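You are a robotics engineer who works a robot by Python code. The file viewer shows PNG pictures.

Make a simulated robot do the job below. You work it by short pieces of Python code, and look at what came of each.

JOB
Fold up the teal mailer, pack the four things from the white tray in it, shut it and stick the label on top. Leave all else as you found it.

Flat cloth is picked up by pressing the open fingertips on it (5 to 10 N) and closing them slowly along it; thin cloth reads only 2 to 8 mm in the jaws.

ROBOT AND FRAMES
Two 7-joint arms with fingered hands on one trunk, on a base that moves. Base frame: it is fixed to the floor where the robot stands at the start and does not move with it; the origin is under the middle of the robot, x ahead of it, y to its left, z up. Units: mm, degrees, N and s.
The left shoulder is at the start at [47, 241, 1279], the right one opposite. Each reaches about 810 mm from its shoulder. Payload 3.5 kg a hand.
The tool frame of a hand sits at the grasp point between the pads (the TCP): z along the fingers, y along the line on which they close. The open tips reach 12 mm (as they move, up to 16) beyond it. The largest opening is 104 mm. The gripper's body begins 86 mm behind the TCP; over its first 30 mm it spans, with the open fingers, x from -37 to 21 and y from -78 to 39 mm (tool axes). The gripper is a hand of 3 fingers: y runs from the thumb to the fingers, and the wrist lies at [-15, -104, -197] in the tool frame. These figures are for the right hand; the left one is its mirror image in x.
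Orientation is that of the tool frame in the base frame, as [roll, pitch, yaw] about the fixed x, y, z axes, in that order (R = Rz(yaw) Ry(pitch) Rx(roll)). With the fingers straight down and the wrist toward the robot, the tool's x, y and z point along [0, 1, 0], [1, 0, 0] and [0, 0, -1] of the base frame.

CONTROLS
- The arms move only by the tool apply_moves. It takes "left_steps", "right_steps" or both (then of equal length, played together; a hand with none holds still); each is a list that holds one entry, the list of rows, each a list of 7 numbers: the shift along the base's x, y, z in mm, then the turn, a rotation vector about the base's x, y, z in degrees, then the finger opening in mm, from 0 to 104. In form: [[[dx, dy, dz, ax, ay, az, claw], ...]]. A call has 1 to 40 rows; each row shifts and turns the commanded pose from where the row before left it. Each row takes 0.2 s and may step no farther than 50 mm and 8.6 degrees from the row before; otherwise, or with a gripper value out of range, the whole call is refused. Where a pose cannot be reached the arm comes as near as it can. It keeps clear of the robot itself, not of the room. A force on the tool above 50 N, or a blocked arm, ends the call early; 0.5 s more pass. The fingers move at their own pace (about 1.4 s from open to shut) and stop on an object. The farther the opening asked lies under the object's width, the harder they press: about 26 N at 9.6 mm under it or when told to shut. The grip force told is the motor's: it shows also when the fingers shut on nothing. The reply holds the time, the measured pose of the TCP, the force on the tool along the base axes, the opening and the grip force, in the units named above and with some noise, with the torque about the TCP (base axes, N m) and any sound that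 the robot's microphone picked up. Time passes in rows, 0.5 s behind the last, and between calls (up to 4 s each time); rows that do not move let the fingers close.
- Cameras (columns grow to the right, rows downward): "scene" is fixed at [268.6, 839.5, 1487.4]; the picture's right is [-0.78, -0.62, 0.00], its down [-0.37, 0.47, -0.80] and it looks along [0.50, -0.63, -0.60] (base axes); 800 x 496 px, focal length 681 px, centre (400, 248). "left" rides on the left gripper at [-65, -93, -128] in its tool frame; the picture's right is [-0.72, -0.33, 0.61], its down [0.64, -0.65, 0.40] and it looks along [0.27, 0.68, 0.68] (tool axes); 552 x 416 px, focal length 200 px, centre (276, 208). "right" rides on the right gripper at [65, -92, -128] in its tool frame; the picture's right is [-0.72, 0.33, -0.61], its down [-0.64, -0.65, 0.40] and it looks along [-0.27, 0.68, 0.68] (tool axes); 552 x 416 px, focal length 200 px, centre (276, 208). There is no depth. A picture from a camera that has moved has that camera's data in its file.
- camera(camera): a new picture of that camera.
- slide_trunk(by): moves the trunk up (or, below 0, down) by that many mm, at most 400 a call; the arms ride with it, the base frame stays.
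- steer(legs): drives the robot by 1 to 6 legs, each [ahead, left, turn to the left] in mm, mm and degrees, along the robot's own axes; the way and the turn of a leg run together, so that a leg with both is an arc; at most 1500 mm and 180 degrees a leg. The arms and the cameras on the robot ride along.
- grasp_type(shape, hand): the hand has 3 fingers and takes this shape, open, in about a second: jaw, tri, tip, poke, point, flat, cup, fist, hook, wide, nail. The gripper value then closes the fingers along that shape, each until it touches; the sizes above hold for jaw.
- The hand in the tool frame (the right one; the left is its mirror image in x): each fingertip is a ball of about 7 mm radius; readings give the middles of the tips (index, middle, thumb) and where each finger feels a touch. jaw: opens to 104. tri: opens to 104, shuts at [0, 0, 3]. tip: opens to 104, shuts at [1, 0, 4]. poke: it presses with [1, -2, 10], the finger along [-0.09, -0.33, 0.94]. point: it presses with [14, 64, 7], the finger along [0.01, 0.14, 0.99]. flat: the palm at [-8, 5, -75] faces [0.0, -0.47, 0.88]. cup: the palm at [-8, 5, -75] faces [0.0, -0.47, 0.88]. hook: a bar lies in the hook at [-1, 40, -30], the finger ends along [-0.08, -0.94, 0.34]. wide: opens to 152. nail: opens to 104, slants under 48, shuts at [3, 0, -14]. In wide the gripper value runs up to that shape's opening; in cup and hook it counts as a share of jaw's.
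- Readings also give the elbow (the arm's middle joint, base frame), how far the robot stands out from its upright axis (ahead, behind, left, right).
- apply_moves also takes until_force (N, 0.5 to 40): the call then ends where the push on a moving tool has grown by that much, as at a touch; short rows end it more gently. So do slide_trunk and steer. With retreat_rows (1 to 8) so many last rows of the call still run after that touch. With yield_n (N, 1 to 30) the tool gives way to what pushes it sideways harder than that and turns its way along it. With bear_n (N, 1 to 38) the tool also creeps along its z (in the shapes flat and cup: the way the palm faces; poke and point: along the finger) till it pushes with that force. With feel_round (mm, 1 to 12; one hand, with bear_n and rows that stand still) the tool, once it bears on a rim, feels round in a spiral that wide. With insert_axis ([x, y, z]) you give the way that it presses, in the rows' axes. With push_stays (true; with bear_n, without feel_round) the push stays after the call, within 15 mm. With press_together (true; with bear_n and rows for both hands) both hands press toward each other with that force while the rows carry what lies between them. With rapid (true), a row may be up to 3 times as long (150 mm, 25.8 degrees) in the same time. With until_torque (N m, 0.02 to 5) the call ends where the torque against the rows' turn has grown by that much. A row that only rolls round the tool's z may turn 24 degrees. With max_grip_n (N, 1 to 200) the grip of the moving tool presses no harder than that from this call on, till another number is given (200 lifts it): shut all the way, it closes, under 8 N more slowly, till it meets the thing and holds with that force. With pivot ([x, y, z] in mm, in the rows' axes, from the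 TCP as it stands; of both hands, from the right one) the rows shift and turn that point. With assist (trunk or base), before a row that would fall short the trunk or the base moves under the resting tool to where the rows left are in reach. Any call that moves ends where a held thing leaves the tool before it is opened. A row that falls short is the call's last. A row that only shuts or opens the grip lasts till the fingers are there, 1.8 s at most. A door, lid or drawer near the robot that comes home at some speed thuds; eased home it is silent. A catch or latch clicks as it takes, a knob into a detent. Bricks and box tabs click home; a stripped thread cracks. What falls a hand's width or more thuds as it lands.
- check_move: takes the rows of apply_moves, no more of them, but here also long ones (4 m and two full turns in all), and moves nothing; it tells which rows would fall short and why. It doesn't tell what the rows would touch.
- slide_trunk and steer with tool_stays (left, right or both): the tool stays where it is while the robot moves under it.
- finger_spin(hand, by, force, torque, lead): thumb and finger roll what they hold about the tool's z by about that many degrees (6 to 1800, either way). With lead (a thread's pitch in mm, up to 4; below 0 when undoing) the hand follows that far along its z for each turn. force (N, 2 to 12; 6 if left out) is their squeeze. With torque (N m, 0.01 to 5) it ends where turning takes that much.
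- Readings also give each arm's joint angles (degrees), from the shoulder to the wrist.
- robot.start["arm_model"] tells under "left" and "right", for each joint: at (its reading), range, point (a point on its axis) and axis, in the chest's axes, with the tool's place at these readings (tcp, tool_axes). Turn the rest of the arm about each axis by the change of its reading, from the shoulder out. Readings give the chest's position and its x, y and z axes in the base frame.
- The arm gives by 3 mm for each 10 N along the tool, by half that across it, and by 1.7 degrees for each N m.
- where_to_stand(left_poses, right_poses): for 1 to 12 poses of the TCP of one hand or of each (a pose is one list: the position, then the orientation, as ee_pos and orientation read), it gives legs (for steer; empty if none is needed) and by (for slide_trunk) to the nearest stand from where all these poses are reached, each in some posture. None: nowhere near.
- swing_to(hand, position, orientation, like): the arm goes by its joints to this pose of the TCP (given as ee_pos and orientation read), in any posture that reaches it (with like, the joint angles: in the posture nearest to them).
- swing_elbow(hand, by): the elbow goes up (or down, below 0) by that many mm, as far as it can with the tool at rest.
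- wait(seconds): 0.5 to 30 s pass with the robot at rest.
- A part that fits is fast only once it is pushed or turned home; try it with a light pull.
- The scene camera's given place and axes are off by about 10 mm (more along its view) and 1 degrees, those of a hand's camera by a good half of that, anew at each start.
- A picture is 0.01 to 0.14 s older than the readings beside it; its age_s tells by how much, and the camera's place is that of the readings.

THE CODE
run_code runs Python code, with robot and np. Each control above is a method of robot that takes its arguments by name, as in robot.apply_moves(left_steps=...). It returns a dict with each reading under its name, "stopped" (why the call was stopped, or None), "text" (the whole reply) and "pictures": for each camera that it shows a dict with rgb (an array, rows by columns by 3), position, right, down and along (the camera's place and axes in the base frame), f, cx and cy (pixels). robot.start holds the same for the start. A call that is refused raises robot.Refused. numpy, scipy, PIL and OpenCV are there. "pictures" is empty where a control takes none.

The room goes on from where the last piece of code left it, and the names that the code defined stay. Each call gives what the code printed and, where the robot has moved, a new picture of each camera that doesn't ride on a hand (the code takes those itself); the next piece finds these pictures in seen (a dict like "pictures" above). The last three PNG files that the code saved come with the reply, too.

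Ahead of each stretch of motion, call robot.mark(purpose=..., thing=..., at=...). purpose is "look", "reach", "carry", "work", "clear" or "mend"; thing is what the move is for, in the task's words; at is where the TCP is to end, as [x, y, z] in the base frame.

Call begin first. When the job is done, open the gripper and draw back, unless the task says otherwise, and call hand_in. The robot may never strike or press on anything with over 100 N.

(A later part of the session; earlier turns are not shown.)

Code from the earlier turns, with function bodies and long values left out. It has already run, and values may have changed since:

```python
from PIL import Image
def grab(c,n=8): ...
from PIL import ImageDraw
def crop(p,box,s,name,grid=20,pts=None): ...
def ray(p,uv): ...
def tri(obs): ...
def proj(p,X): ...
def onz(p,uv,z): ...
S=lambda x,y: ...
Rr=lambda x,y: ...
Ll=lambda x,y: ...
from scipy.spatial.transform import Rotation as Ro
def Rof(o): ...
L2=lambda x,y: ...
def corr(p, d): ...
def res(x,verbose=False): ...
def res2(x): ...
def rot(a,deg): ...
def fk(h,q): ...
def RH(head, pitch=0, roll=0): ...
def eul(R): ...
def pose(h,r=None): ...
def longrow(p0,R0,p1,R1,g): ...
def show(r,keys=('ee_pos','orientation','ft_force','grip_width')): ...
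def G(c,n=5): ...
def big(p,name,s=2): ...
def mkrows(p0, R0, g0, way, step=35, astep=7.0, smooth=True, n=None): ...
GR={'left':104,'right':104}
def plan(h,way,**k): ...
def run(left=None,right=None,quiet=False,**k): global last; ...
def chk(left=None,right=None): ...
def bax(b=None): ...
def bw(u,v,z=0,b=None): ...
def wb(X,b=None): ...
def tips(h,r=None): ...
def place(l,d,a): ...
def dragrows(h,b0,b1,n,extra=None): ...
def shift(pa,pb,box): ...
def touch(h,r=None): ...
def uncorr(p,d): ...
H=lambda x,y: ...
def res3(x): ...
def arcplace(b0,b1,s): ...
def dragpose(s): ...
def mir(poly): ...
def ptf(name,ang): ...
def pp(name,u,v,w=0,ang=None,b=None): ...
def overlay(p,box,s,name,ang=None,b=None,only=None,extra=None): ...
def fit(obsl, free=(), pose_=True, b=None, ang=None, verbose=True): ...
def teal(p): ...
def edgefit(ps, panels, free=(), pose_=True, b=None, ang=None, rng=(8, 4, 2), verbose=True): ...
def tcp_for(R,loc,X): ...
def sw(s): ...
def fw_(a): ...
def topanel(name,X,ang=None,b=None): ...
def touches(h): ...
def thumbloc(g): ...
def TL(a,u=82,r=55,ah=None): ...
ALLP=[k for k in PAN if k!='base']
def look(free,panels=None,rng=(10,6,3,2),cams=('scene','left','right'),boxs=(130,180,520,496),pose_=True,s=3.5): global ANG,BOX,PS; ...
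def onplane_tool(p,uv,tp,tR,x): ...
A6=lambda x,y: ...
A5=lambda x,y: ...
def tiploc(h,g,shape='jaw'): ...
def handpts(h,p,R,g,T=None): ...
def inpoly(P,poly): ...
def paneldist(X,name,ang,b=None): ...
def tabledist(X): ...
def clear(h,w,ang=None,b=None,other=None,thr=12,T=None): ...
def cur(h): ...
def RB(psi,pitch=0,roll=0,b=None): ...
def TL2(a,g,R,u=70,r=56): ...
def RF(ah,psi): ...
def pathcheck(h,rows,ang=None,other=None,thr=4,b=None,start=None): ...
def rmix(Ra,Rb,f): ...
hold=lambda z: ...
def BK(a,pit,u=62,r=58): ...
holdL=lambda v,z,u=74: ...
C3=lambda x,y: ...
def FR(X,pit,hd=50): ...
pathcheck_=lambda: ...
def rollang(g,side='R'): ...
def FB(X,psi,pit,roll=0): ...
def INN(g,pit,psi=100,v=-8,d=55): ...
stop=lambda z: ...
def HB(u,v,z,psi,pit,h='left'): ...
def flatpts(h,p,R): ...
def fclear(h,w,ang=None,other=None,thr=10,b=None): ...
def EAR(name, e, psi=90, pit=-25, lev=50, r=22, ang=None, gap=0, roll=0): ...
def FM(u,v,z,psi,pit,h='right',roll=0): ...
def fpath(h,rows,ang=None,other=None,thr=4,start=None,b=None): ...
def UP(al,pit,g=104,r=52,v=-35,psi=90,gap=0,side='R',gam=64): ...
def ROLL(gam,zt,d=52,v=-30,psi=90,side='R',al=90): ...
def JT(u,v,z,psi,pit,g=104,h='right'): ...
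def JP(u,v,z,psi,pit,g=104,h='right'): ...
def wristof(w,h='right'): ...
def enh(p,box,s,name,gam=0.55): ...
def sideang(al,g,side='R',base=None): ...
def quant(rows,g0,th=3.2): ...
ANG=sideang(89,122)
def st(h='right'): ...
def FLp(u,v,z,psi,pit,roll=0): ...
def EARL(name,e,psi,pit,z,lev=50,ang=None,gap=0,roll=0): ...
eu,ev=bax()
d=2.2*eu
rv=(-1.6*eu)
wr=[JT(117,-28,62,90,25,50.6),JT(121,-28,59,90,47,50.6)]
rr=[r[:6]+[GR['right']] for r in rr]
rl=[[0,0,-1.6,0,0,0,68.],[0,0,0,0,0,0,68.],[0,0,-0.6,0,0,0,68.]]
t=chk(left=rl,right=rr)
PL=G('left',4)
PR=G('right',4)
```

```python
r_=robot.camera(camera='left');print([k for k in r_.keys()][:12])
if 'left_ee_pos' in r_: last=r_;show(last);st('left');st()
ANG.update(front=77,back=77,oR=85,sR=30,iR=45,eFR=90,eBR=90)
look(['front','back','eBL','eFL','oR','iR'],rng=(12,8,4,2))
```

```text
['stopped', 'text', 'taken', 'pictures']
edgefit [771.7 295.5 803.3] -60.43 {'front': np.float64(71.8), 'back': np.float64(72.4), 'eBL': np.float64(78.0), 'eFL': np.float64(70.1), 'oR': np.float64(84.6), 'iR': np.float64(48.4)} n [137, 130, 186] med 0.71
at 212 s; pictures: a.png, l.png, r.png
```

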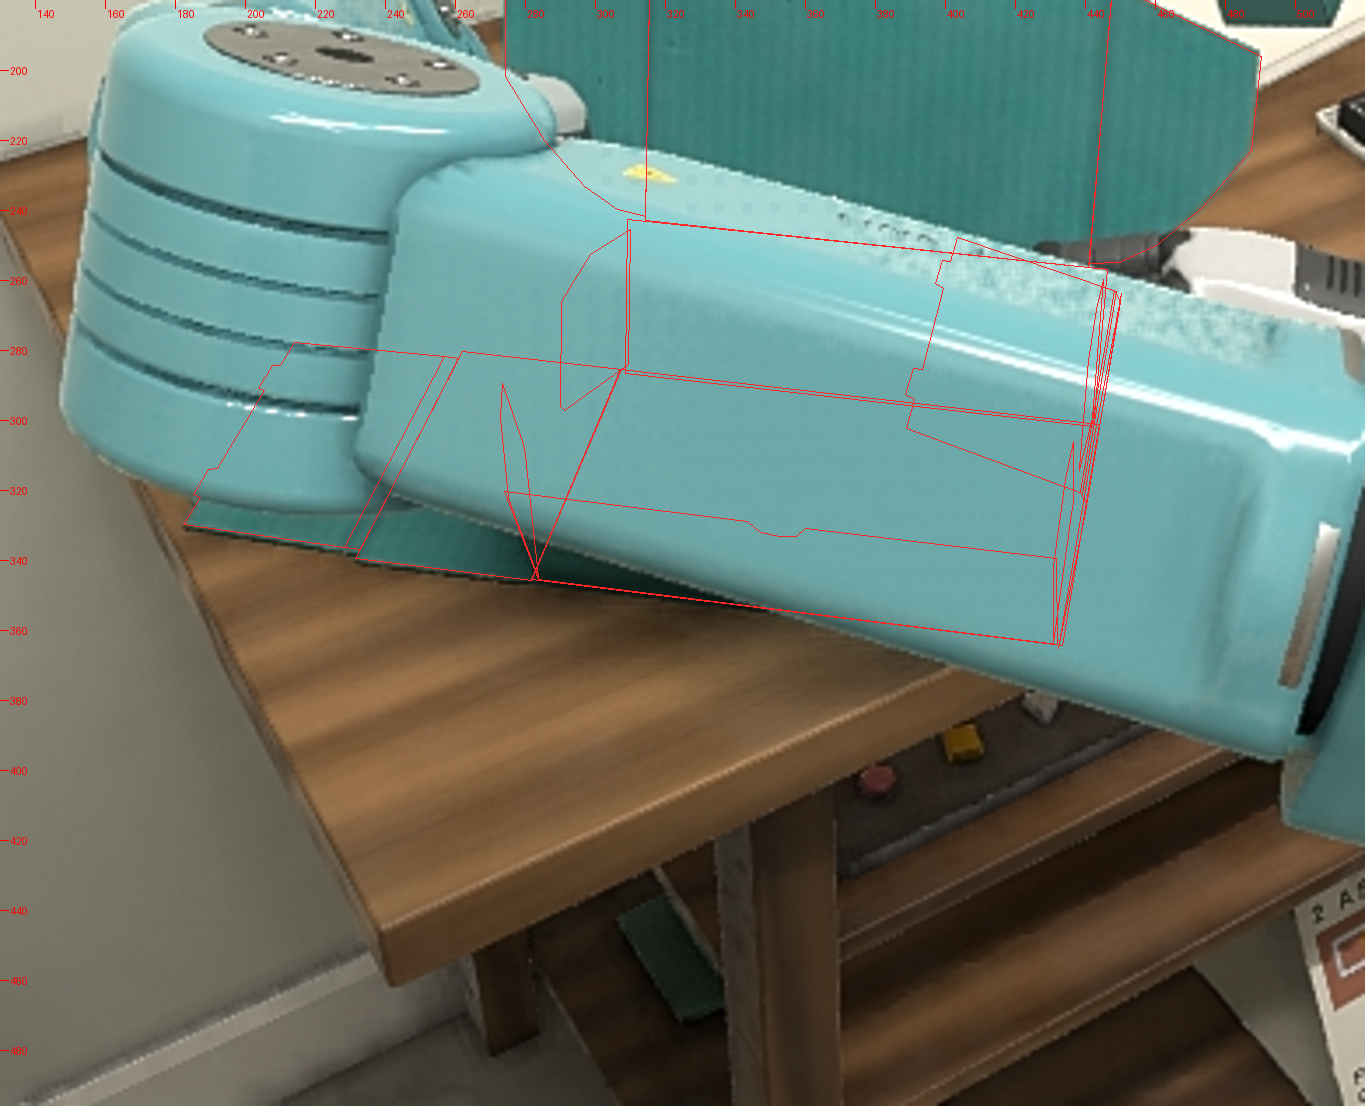

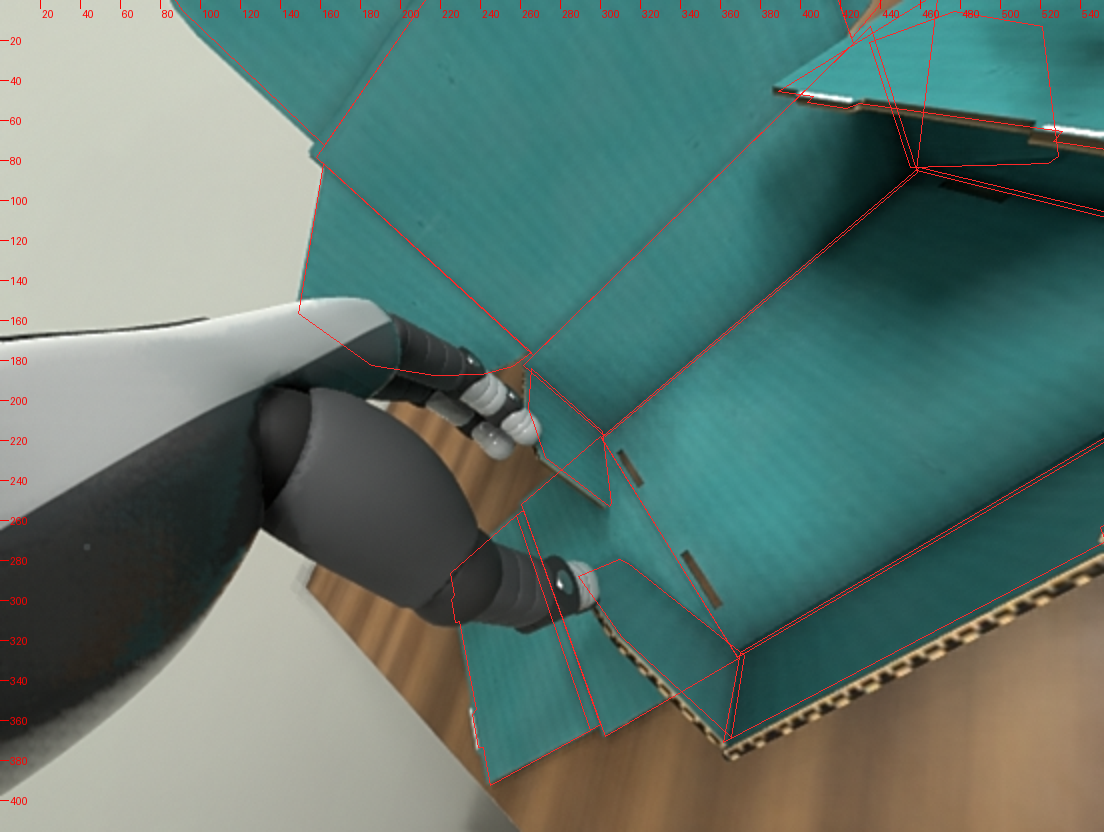

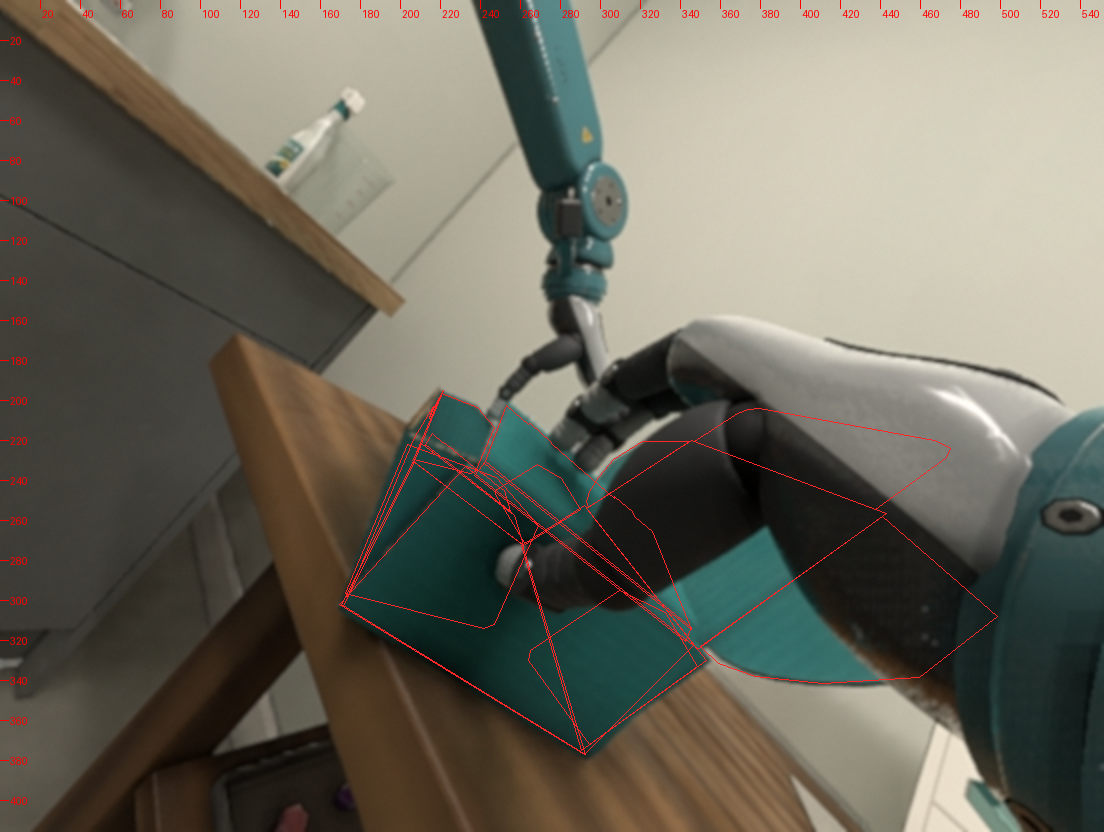

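```python
robot.mark(purpose='work',thing='left ears of the mailer, pressed down to pull the walls upright',at=[float(x) for x in bw(-119,0,70)])
run(left=[[0,0,-1.5,0,0,0,55.],[0,0,-1.8,0,0,0,50.],[0,0,-1.9,0,0,0,45.],[0,0,-2,0,0,0,40.],[0,0,0,0,0,0,40.]]);st('left');st()
ANG.update(front=80,back=80)
look(['front','back','eBL','eFL','oR','iR'],rng=(12,8,4,2))
```

```text
t 213.7 stopped None
  left [[872.8, 353.6, 875.2], [-179.0, 0.2, 29.3], [-1.1, 0.1, -0.1], 38.8]
  right [[667.9, 269.3, 885.4], [133.2, 0.0, 119.4], [0.4, 0.2, 0.7], 50.6]
   ["left joints allow a turn about the tool's z of: [50.0, -10.0]"]
[array([-110.5,   25.8,   67.5]), array([-127.4,   26.5,   67.8]), array([-116.6,  -28.7,   69.3])] None grip 0.1 [[-6.0, 26.6, 4.0], [10.9, 27.2, 3.6], [-0.2, -28.0, 3.1]] F [ 0.9 -0.6 -0.1]
[array([ 79.2, -34. , 104.2]), array([ 78. , -17.7, 102.3]), array([123.1, -28.2,  55.6])] None grip 0.1 [[5.6, 32.5, 2.3], [-10.7, 32.0, 4.5], [-0.3, -33.0, 3.6]] F [-0.4  0.   0.7]
edgefit [787.6 306.9 803.3] -60.96 {'front': np.float64(82.4), 'back': np.float64(74.2), 'eBL': np.float64(-201.6), 'eFL': np.float64(90.0), 'oR': np.float64(64.1), 'iR': np.float64(58.5)} n [116, 115, 182] med 1.11
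at 214 s; pictures: scene, a.png, l.png, r.png
```

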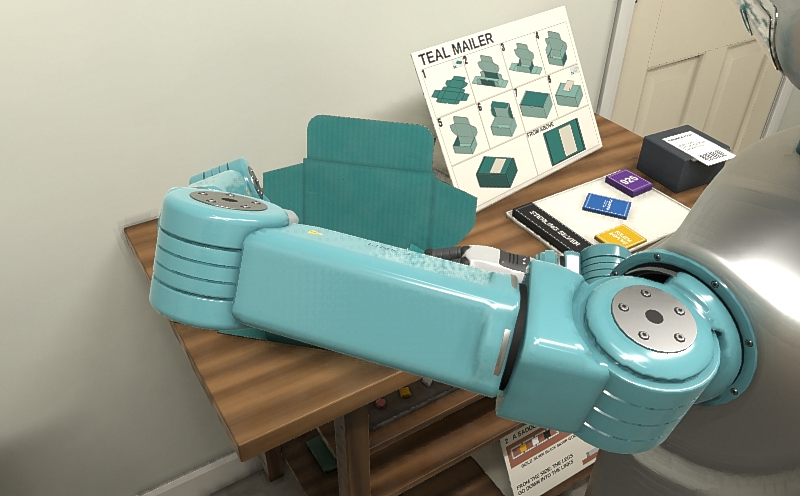

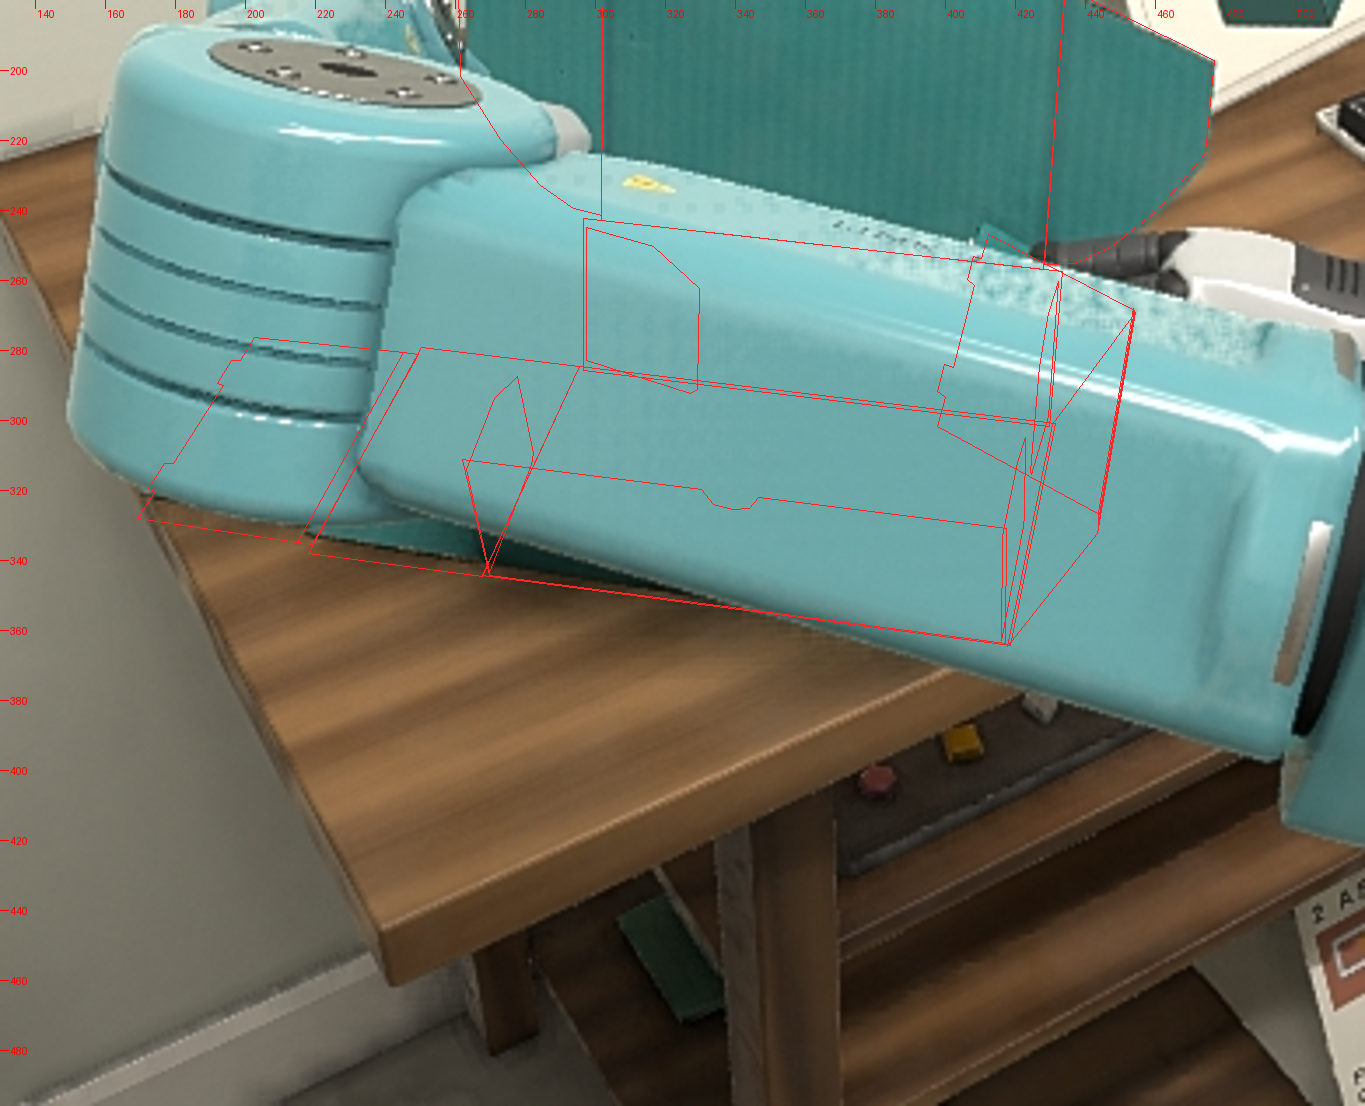

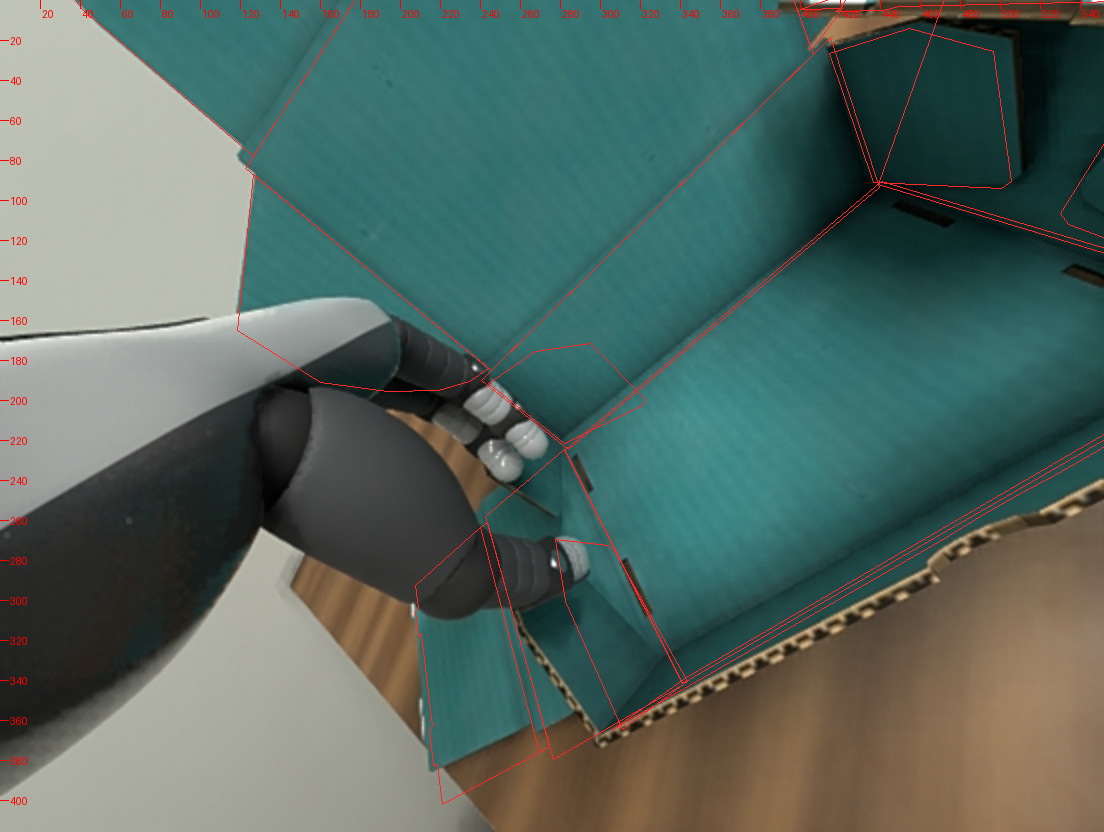

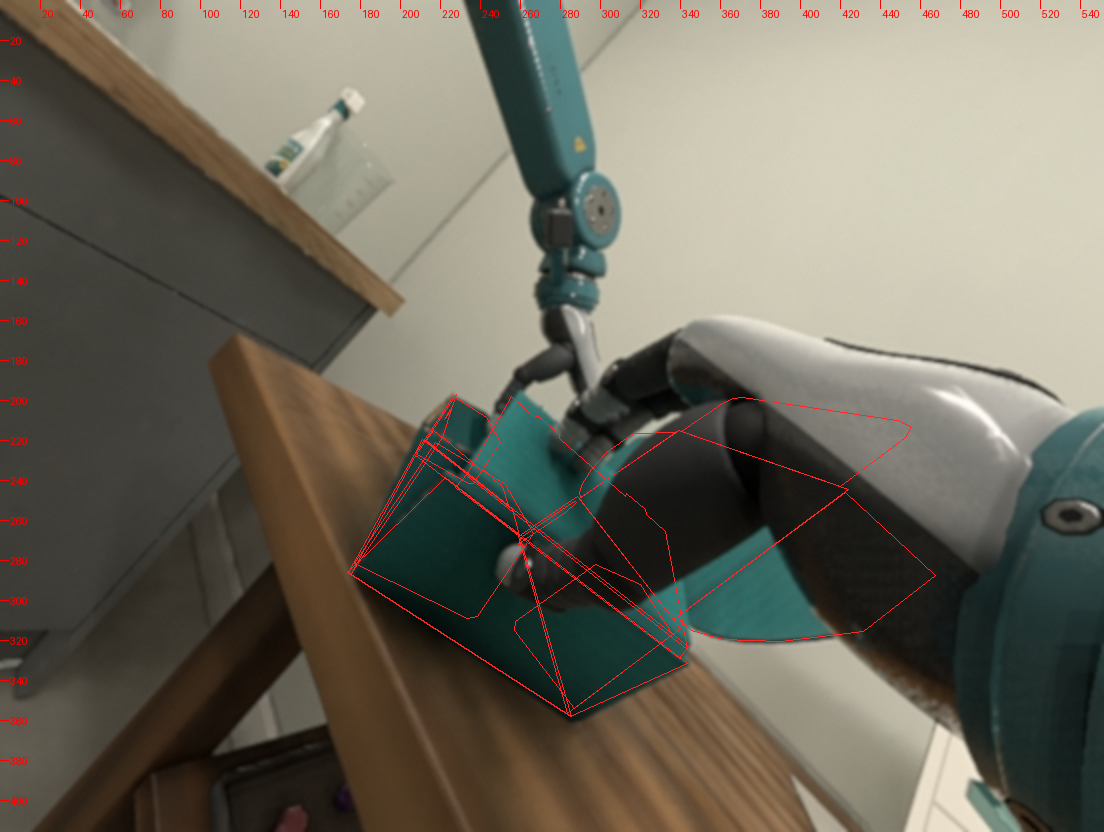

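```python
ANG.update(eBL=79,eFL=74,front=76,back=74,oR=64,sR=35,iR=50,eBR=84,eFR=84)
PL=G('left',6);PR=G('right',6);PSc=G('scene',4)
enh(PL,(180,0,552,416),3.0,'l.png',gam=0.7);enh(PR,(150,150,380,380),4.5,'r.png',gam=0.6)
```

```text
at 214 s; pictures: l.png, r.png
```

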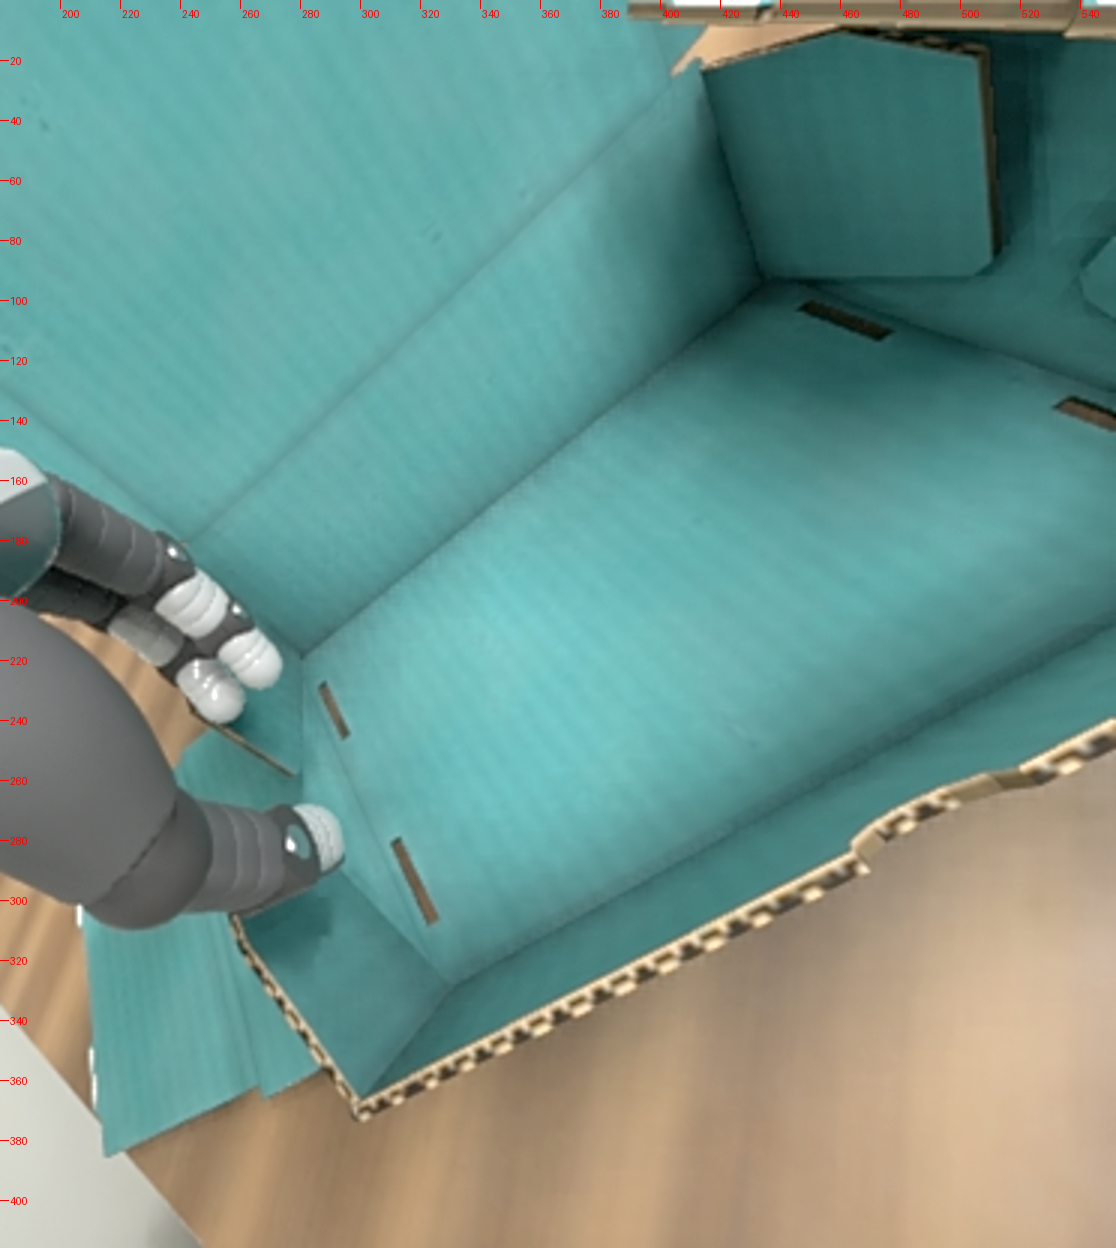

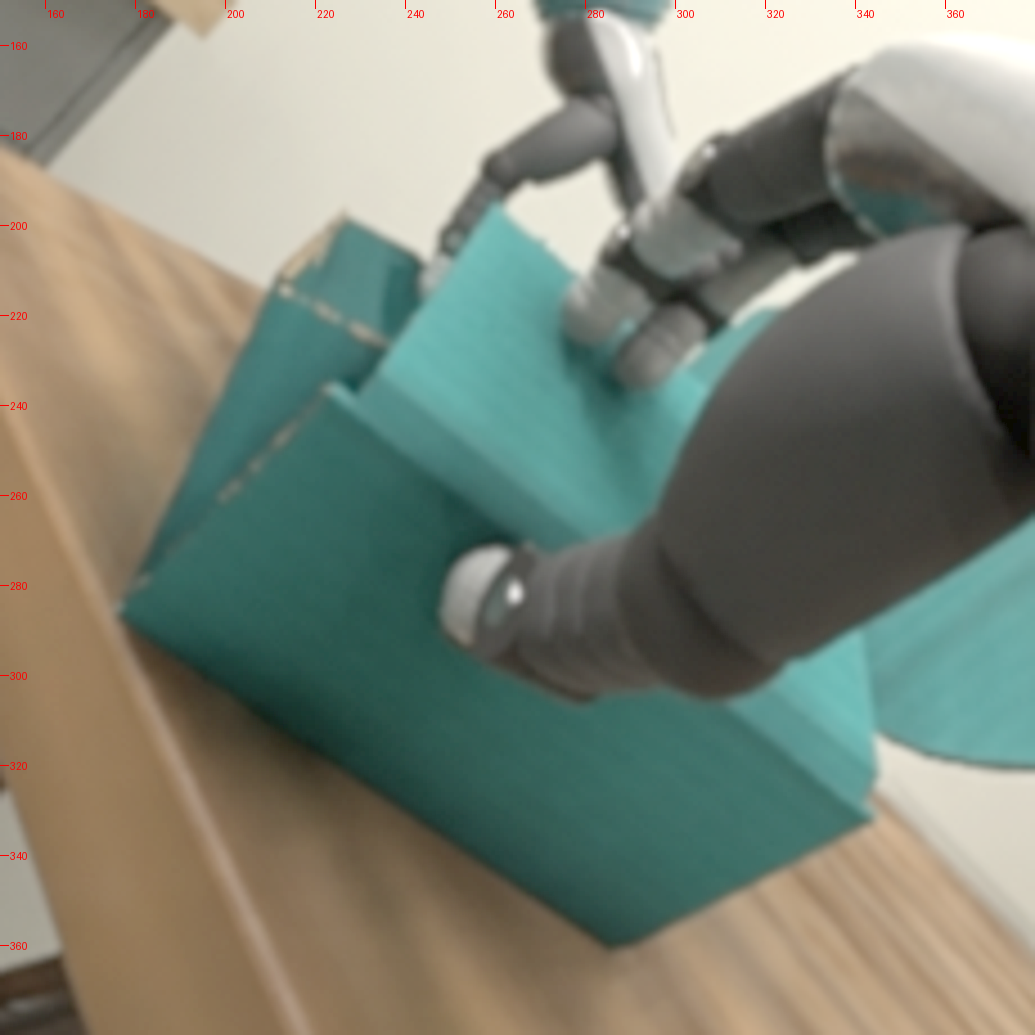

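```python
obs=[(PL,'base',(-105.3,67),(281,219)),(PL,'base',(105.3,67),(435,93.5)),(PL,'base',(-105.3,-67),(330,329)),(PL,'front',(-105.3,-138.5),(301,370)),(PL,'front',(-11,-138.5),(465,284)),
(PL,'eBR',(166.7,121.5),(507,17)),(PL,'eBR',(166.7,74),(511,86)),(PL,'eBR',(142,134.8),(461,10)),(PL,'eFR',(166.7,-74),(540,92)),(PL,'iL',(-258,-60.7),(214.5,385)),(PL,'oL',(-181.3,-67.5),(269,365.5)),
(PL,'eBL',(-166.7,74),(278,258)),(PL,'eBL',(-166.7,121.5),(243,236)),(PL,'eFL',(-142,-134.8),(260,316)),(PL,'lid',(-97.3,267),(122,79)),
(PR,'oR',(107.5,-67.5),(176.5,284)),(PR,'oR',(107.5,67.5),(286,360)),(PR,'oR',(181.3,-67.5),(223,236)),(PR,'oR',(181.3,67.5),(343,331)),(PR,'iR',(258,-60.7),(260,195)),(PR,'iR',(188,-62.5),(234,231)),(PR,'front',(105.3,-138.5),(212,210)),(PR,'front',(-105.3,-138.5),(226,197))]
b2,a2=fit(obs,free=['oR','sR','iR','eBR','eFR','front','back','eBL','eFL'])
b3,a3=edgefit([PSc,PL,PR],ALLP,free=['oR','front','back','iR'],rng=(4,3,2),b=b2,ang=a2)
overlay(PL,(0,0,552,416),2,'l.png',ang=a3,b=b3);overlay(PR,(150,150,380,380),4,'r.png',ang=a3,b=b3)
```

```text
fit [793.4 303.  803.3] -63.3 {'oR': np.float64(65.6), 'sR': np.float64(45.2), 'iR': np.float64(37.0), 'eBR': np.float64(81.5), 'eFR': np.float64(83.6), 'front': np.float64(73.9), 'back': np.float64(75.9), 'eBL': np.float64(75.7), 'eFL': np.float64(69.6)} res [-0.6 -0.6  1.5 -1.1  1.2  1.1 -2.7 -0.8  1.2  1.6  0.2  1.2  0.7 -0.4 -0.1 -0.1  1.4  2.3  1.1 -0.5 -1.4 -0.5 -1.1 -0.6  0.9  0.1  1.5  1.   0.8  0.7  1.1
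 -0.1  0.3 -1.4  2.  -0.2  0.4 -1.4  0.7  0.6  0.3  3.6  0.8  3.1  1.8  0.7]
edgefit [791.8 303.8 803.3] -63.05 {'oR': np.float64(64.1), 'front': np.float64(76.9), 'back': np.float64(76.0), 'iR': np.float64(39.7)} n [137, 115, 148] med 0.73
at 214 s; pictures: l.png, r.png
```

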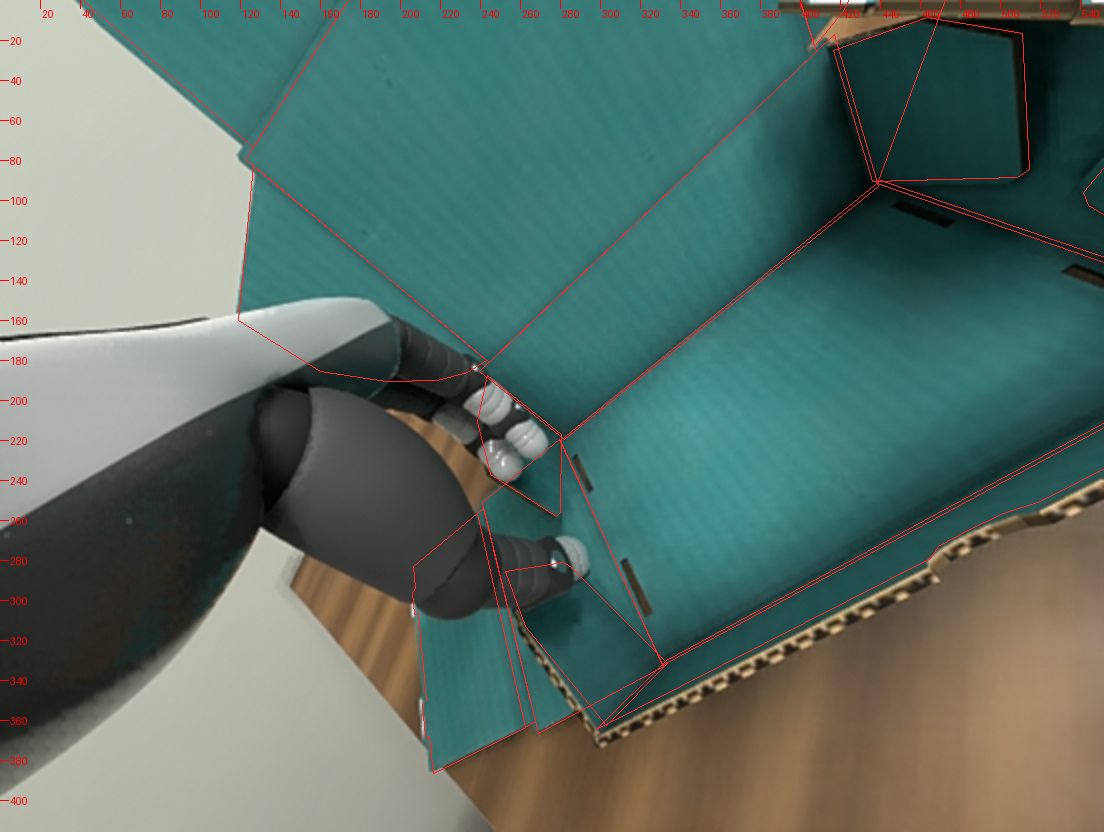

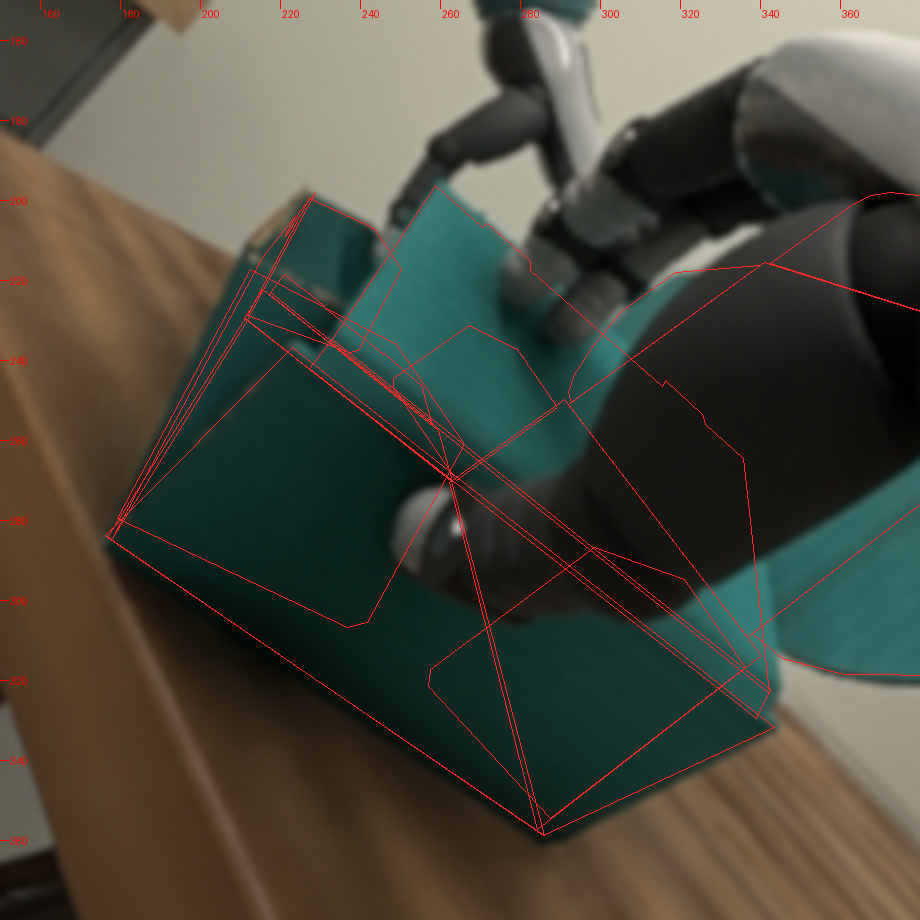

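```python
BOX={'c':np.array([792.6,303.4,803.3]),'a':-63.2};ANG.update(a2);ANG.update(front=74.5,back=76,oR=65);eu,ev=bax()
cB=wb(pp('eBL',-131.3,134.8,-1.25));cF=wb(pp('eFL',-131.3,-134.8,-1.25));print(cB,cF)
Rq=RB(2,-0.3);tl=tiploc('left',104);print(tl)
p=(bw(*cB)+bw(*cF))/2-Rq@((tl[0]+tl[2])/2)+[0,0,8+7]+1.0*ev
wp=(p,Rq,104)
pL,RL=pose('left')
l5=plan('left',[(pL+[0,0,14]+3*eu,RL,50),(p+[0,0,8]+8*eu,Rq,104),wp],step=12);l5+=[[0]*6+[104.]]*2
print(len(l5),[round(r[6]) for r in l5]);pathcheck('left',l5,thr=5);t=chk(left=l5)
```

```text
[-111.71280814   58.95401182   70.63169423] [-114.34180528  -61.62819157   70.59865643]
[[ -6.   58.5   2.5]
 [ 11.   58.5   3.5]
 [ -0.  -58.5   1.5]]
6 [48, 73, 103, 104, 104, 104]
every row is in reach
left fingertips at the last pose, as now bent (base frame): [[903.0, 330.0, 887.0], [918.0, 338.0, 887.0], [882.0, 381.0, 888.0]]
at 214 s; pictures: scene
```

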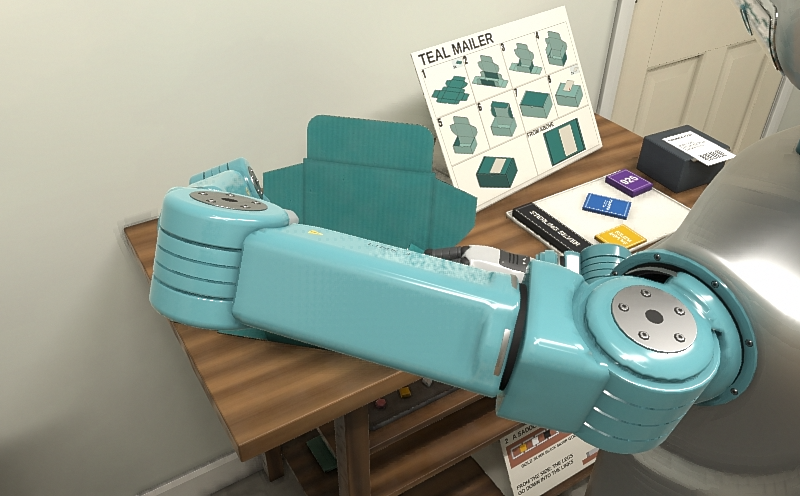

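```python
robot.mark(purpose='mend',thing='left ears of the mailer',at=[float(x) for x in p])
run(left=l5);st('left')
PL=G('left',8);PR=G('right',8)
enh(PL,(220,150,420,400),5,'l.png',gam=0.75)
im=Image.open('l.png');d=ImageDraw.Draw(im)
def dot(d,q,box,s,c): x,y=(np.array(q)-box[:2])*s;d.ellipse([x-3,y-3,x+3,y+3],fill=c)
for k,uv in (('eBL',(-166.7,121.5)),('eBL',(-142,134.8)),('eBL',(-105.3,134.8)),('eFL',(-166.7,-121.5)),('eFL',(-142,-134.8)),('eFL',(-105.3,-134.8)),('base',(-105.3,67)),('base',(-105.3,-67))): dot(d,proj(PL,pp(k,*uv,-1.25)),(220,150),5,'red')
for x in tips('left'): dot(d,proj(PL,x),(220,150),5,'yellow');dot(d,proj(PL,np.r_[x[:2],803.3+70.6]),(220,150),5,'blue')
im.save('l.png')
```

```text
t 215.3 stopped None
  left [[894.1, 358.3, 890.3], [-179.6, 0.2, 28.8], [-1.1, 0.8, 0.2], 95.8]
  right [[667.9, 269.4, 885.4], [133.2, 0.0, 119.4], [0.4, -0.4, -0.6], 50.6]
   ["left joints allow a turn about the tool's z of: [40.0, -10.0]"]
[array([-111.7,   53.5,   83.7]), array([-128.9,   54.9,   83.2]), array([-113.2,  -62.4,   86.4])] None grip 0.1 [[-5.6, 56.6, 2.9], [11.5, 58.6, 3.4], [-0.1, -59.2, 1.0]] F [ 0.6 -1.2  0.2]
at 219 s; pictures: scene, l.png
```

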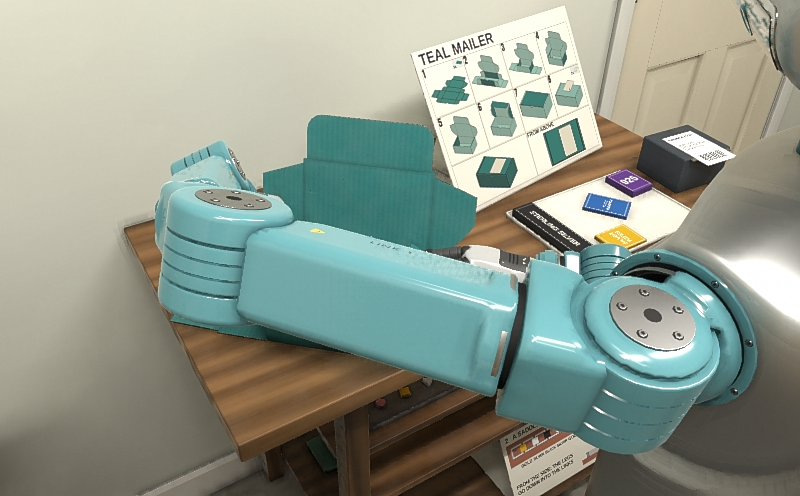

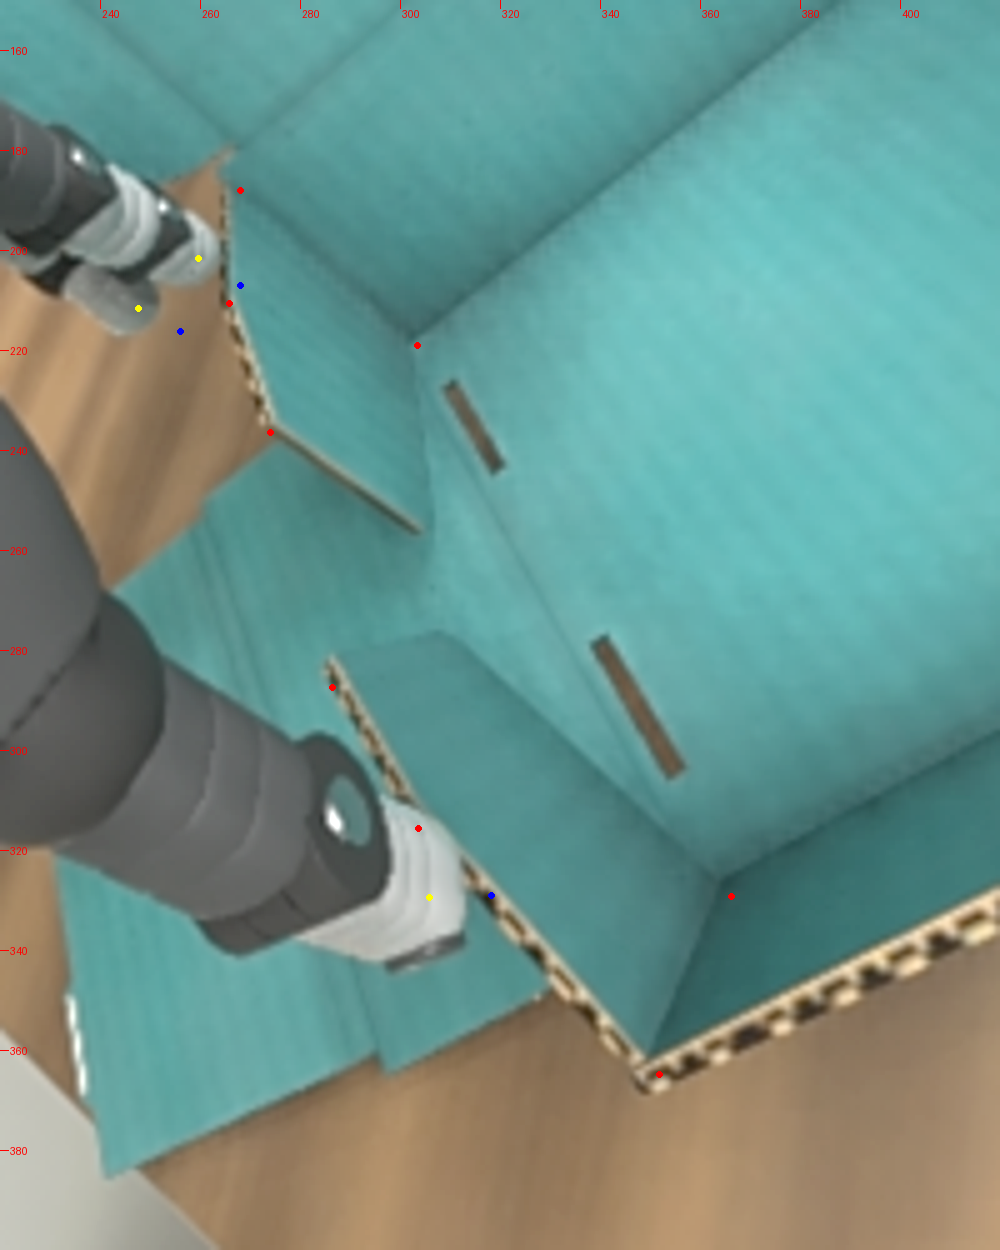

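```python
rv=1.0*eu;d=1.0*ev
robot.mark(purpose='work',thing='left ears of the mailer, pressed down to pull the walls upright',at=[float(x) for x in bw(-113,0,76)])
run(left=[[float(d[0]),float(d[1]),-4,float(rv[0]),float(rv[1]),0,104.],[0,0,-3,0,0,0,104.],[0,0,-2.5,0,0,0,104.]]);st('left');st()
PL=G('left',2);enh(PL,(220,150,420,400),4,'l.png',gam=0.75)
```

```text
t 220.4 stopped None
  left [[896.3, 355.8, 883.8], [179.5, -0.2, 28.8], [0.5, 0.5, 4.3], 95.7]
  right [[667.7, 269.3, 885.4], [133.2, 0.0, 119.5], [-0.4, 0.2, -0.4], 50.6]
   ["left joints allow a turn about the tool's z of: [40.0, -10.0]"]
[array([-112.6,   56.8,   78.1]), array([-129.7,   58.2,   77.7]), array([-114. ,  -59.2,   79. ])] [[-5.6, 55.1, 8.9], None, [-0.9, -58.2, 7.7]] grip 0.0 [[-5.6, 56.6, 2.9], [11.5, 58.6, 3.4], [-0.1, -59.2, 1.0]] F [-0.7 -0.2  4.3]
[array([103.2, -32.6, 104.2]), array([101.2, -16.4, 102.3]), array([146.8, -24.6,  55.6])] None grip 0.1 [[5.6, 32.5, 2.3], [-10.7, 32.0, 4.5], [-0.3, -33.0, 3.6]] F [ 0.3 -0.4 -0.4]
at 221 s; pictures: scene, l.png
```

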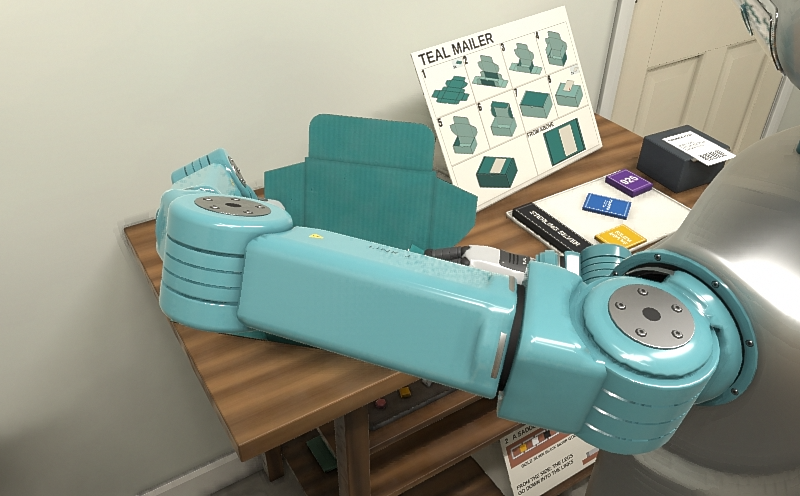

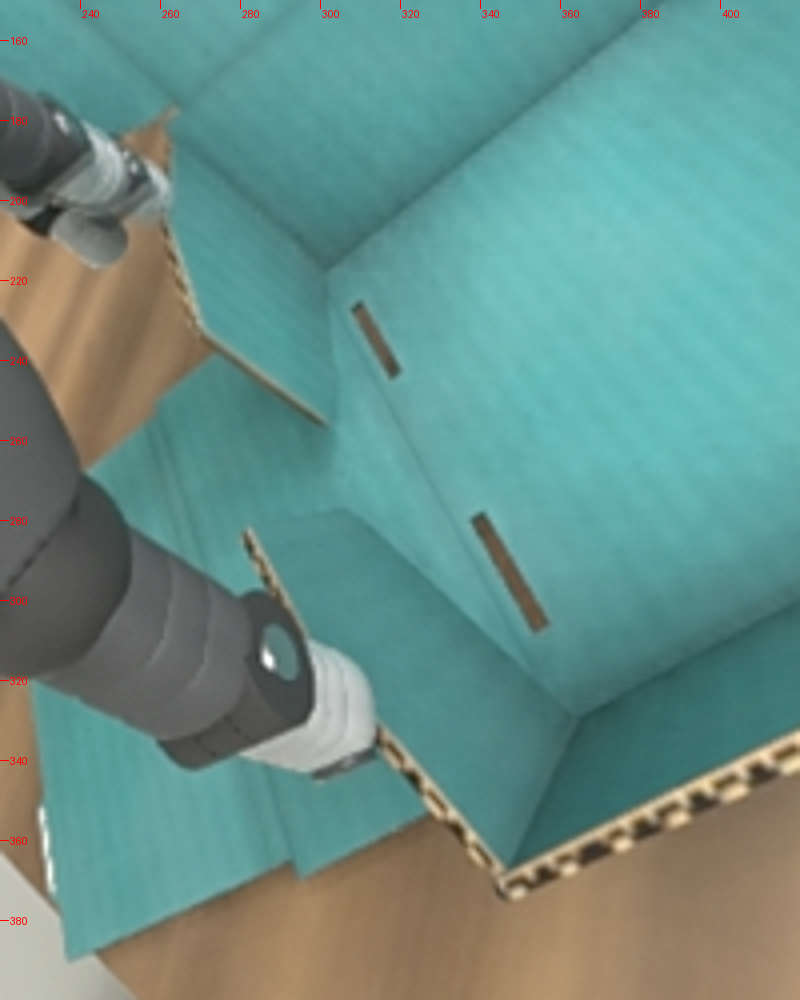

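```python
gs=[97,91,85,79,73,67,63,63];dz=[-1.2,-0.4,-0.4,-0.5,-0.6,-0.7,-0.6,0]
run(left=[[0,0,z,0,0,0,float(g)] for z,g in zip(dz,gs)]);st('left');st()
ANG.update(front=87,back=87)
look(['front','back','oR'],rng=(14,8,4,2))
```

```text
t 225.0 stopped None
  left [[896.3, 355.8, 879.4], [179.2, -0.1, 28.8], [1.2, 0.0, 3.3], 47.2]
  right [[667.7, 269.3, 885.3], [133.2, 0.0, 119.5], [-0.3, -0.2, 0.2], 50.5]
   ["left joints allow a turn about the tool's z of: [40.0, -10.0]"]
[array([-112.8,   30.9,   72.5]), array([-128.8,   31.2,   73.7]), array([-113.8,  -24.4,   73.7])] [[-6.9, 31.9, 11.8], [10.0, 63.8, -36.1], None] grip 0.1 [[-4.5, 30.7, 4.0], [11.5, 31.6, 2.9], [-1.5, -24.5, 2.1]] F [-1.1  0.5  3.3]
[array([103.2, -32.6, 104.1]), array([101.2, -16.4, 102.2]), array([146.8, -24.6,  55.5])] None grip 0.0 [[5.6, 32.5, 2.3], [-10.7, 32.0, 4.5], [-0.3, -33.0, 3.6]] F [0.4 0.  0.2]
edgefit [792.6 304.4 803.3] -63.56 {'front': np.float64(78.6), 'back': np.float64(91.2), 'oR': np.float64(60.9)} n [116, 82, 139] med 0.81
at 226 s; pictures: scene, a.png, l.png, r.png
```

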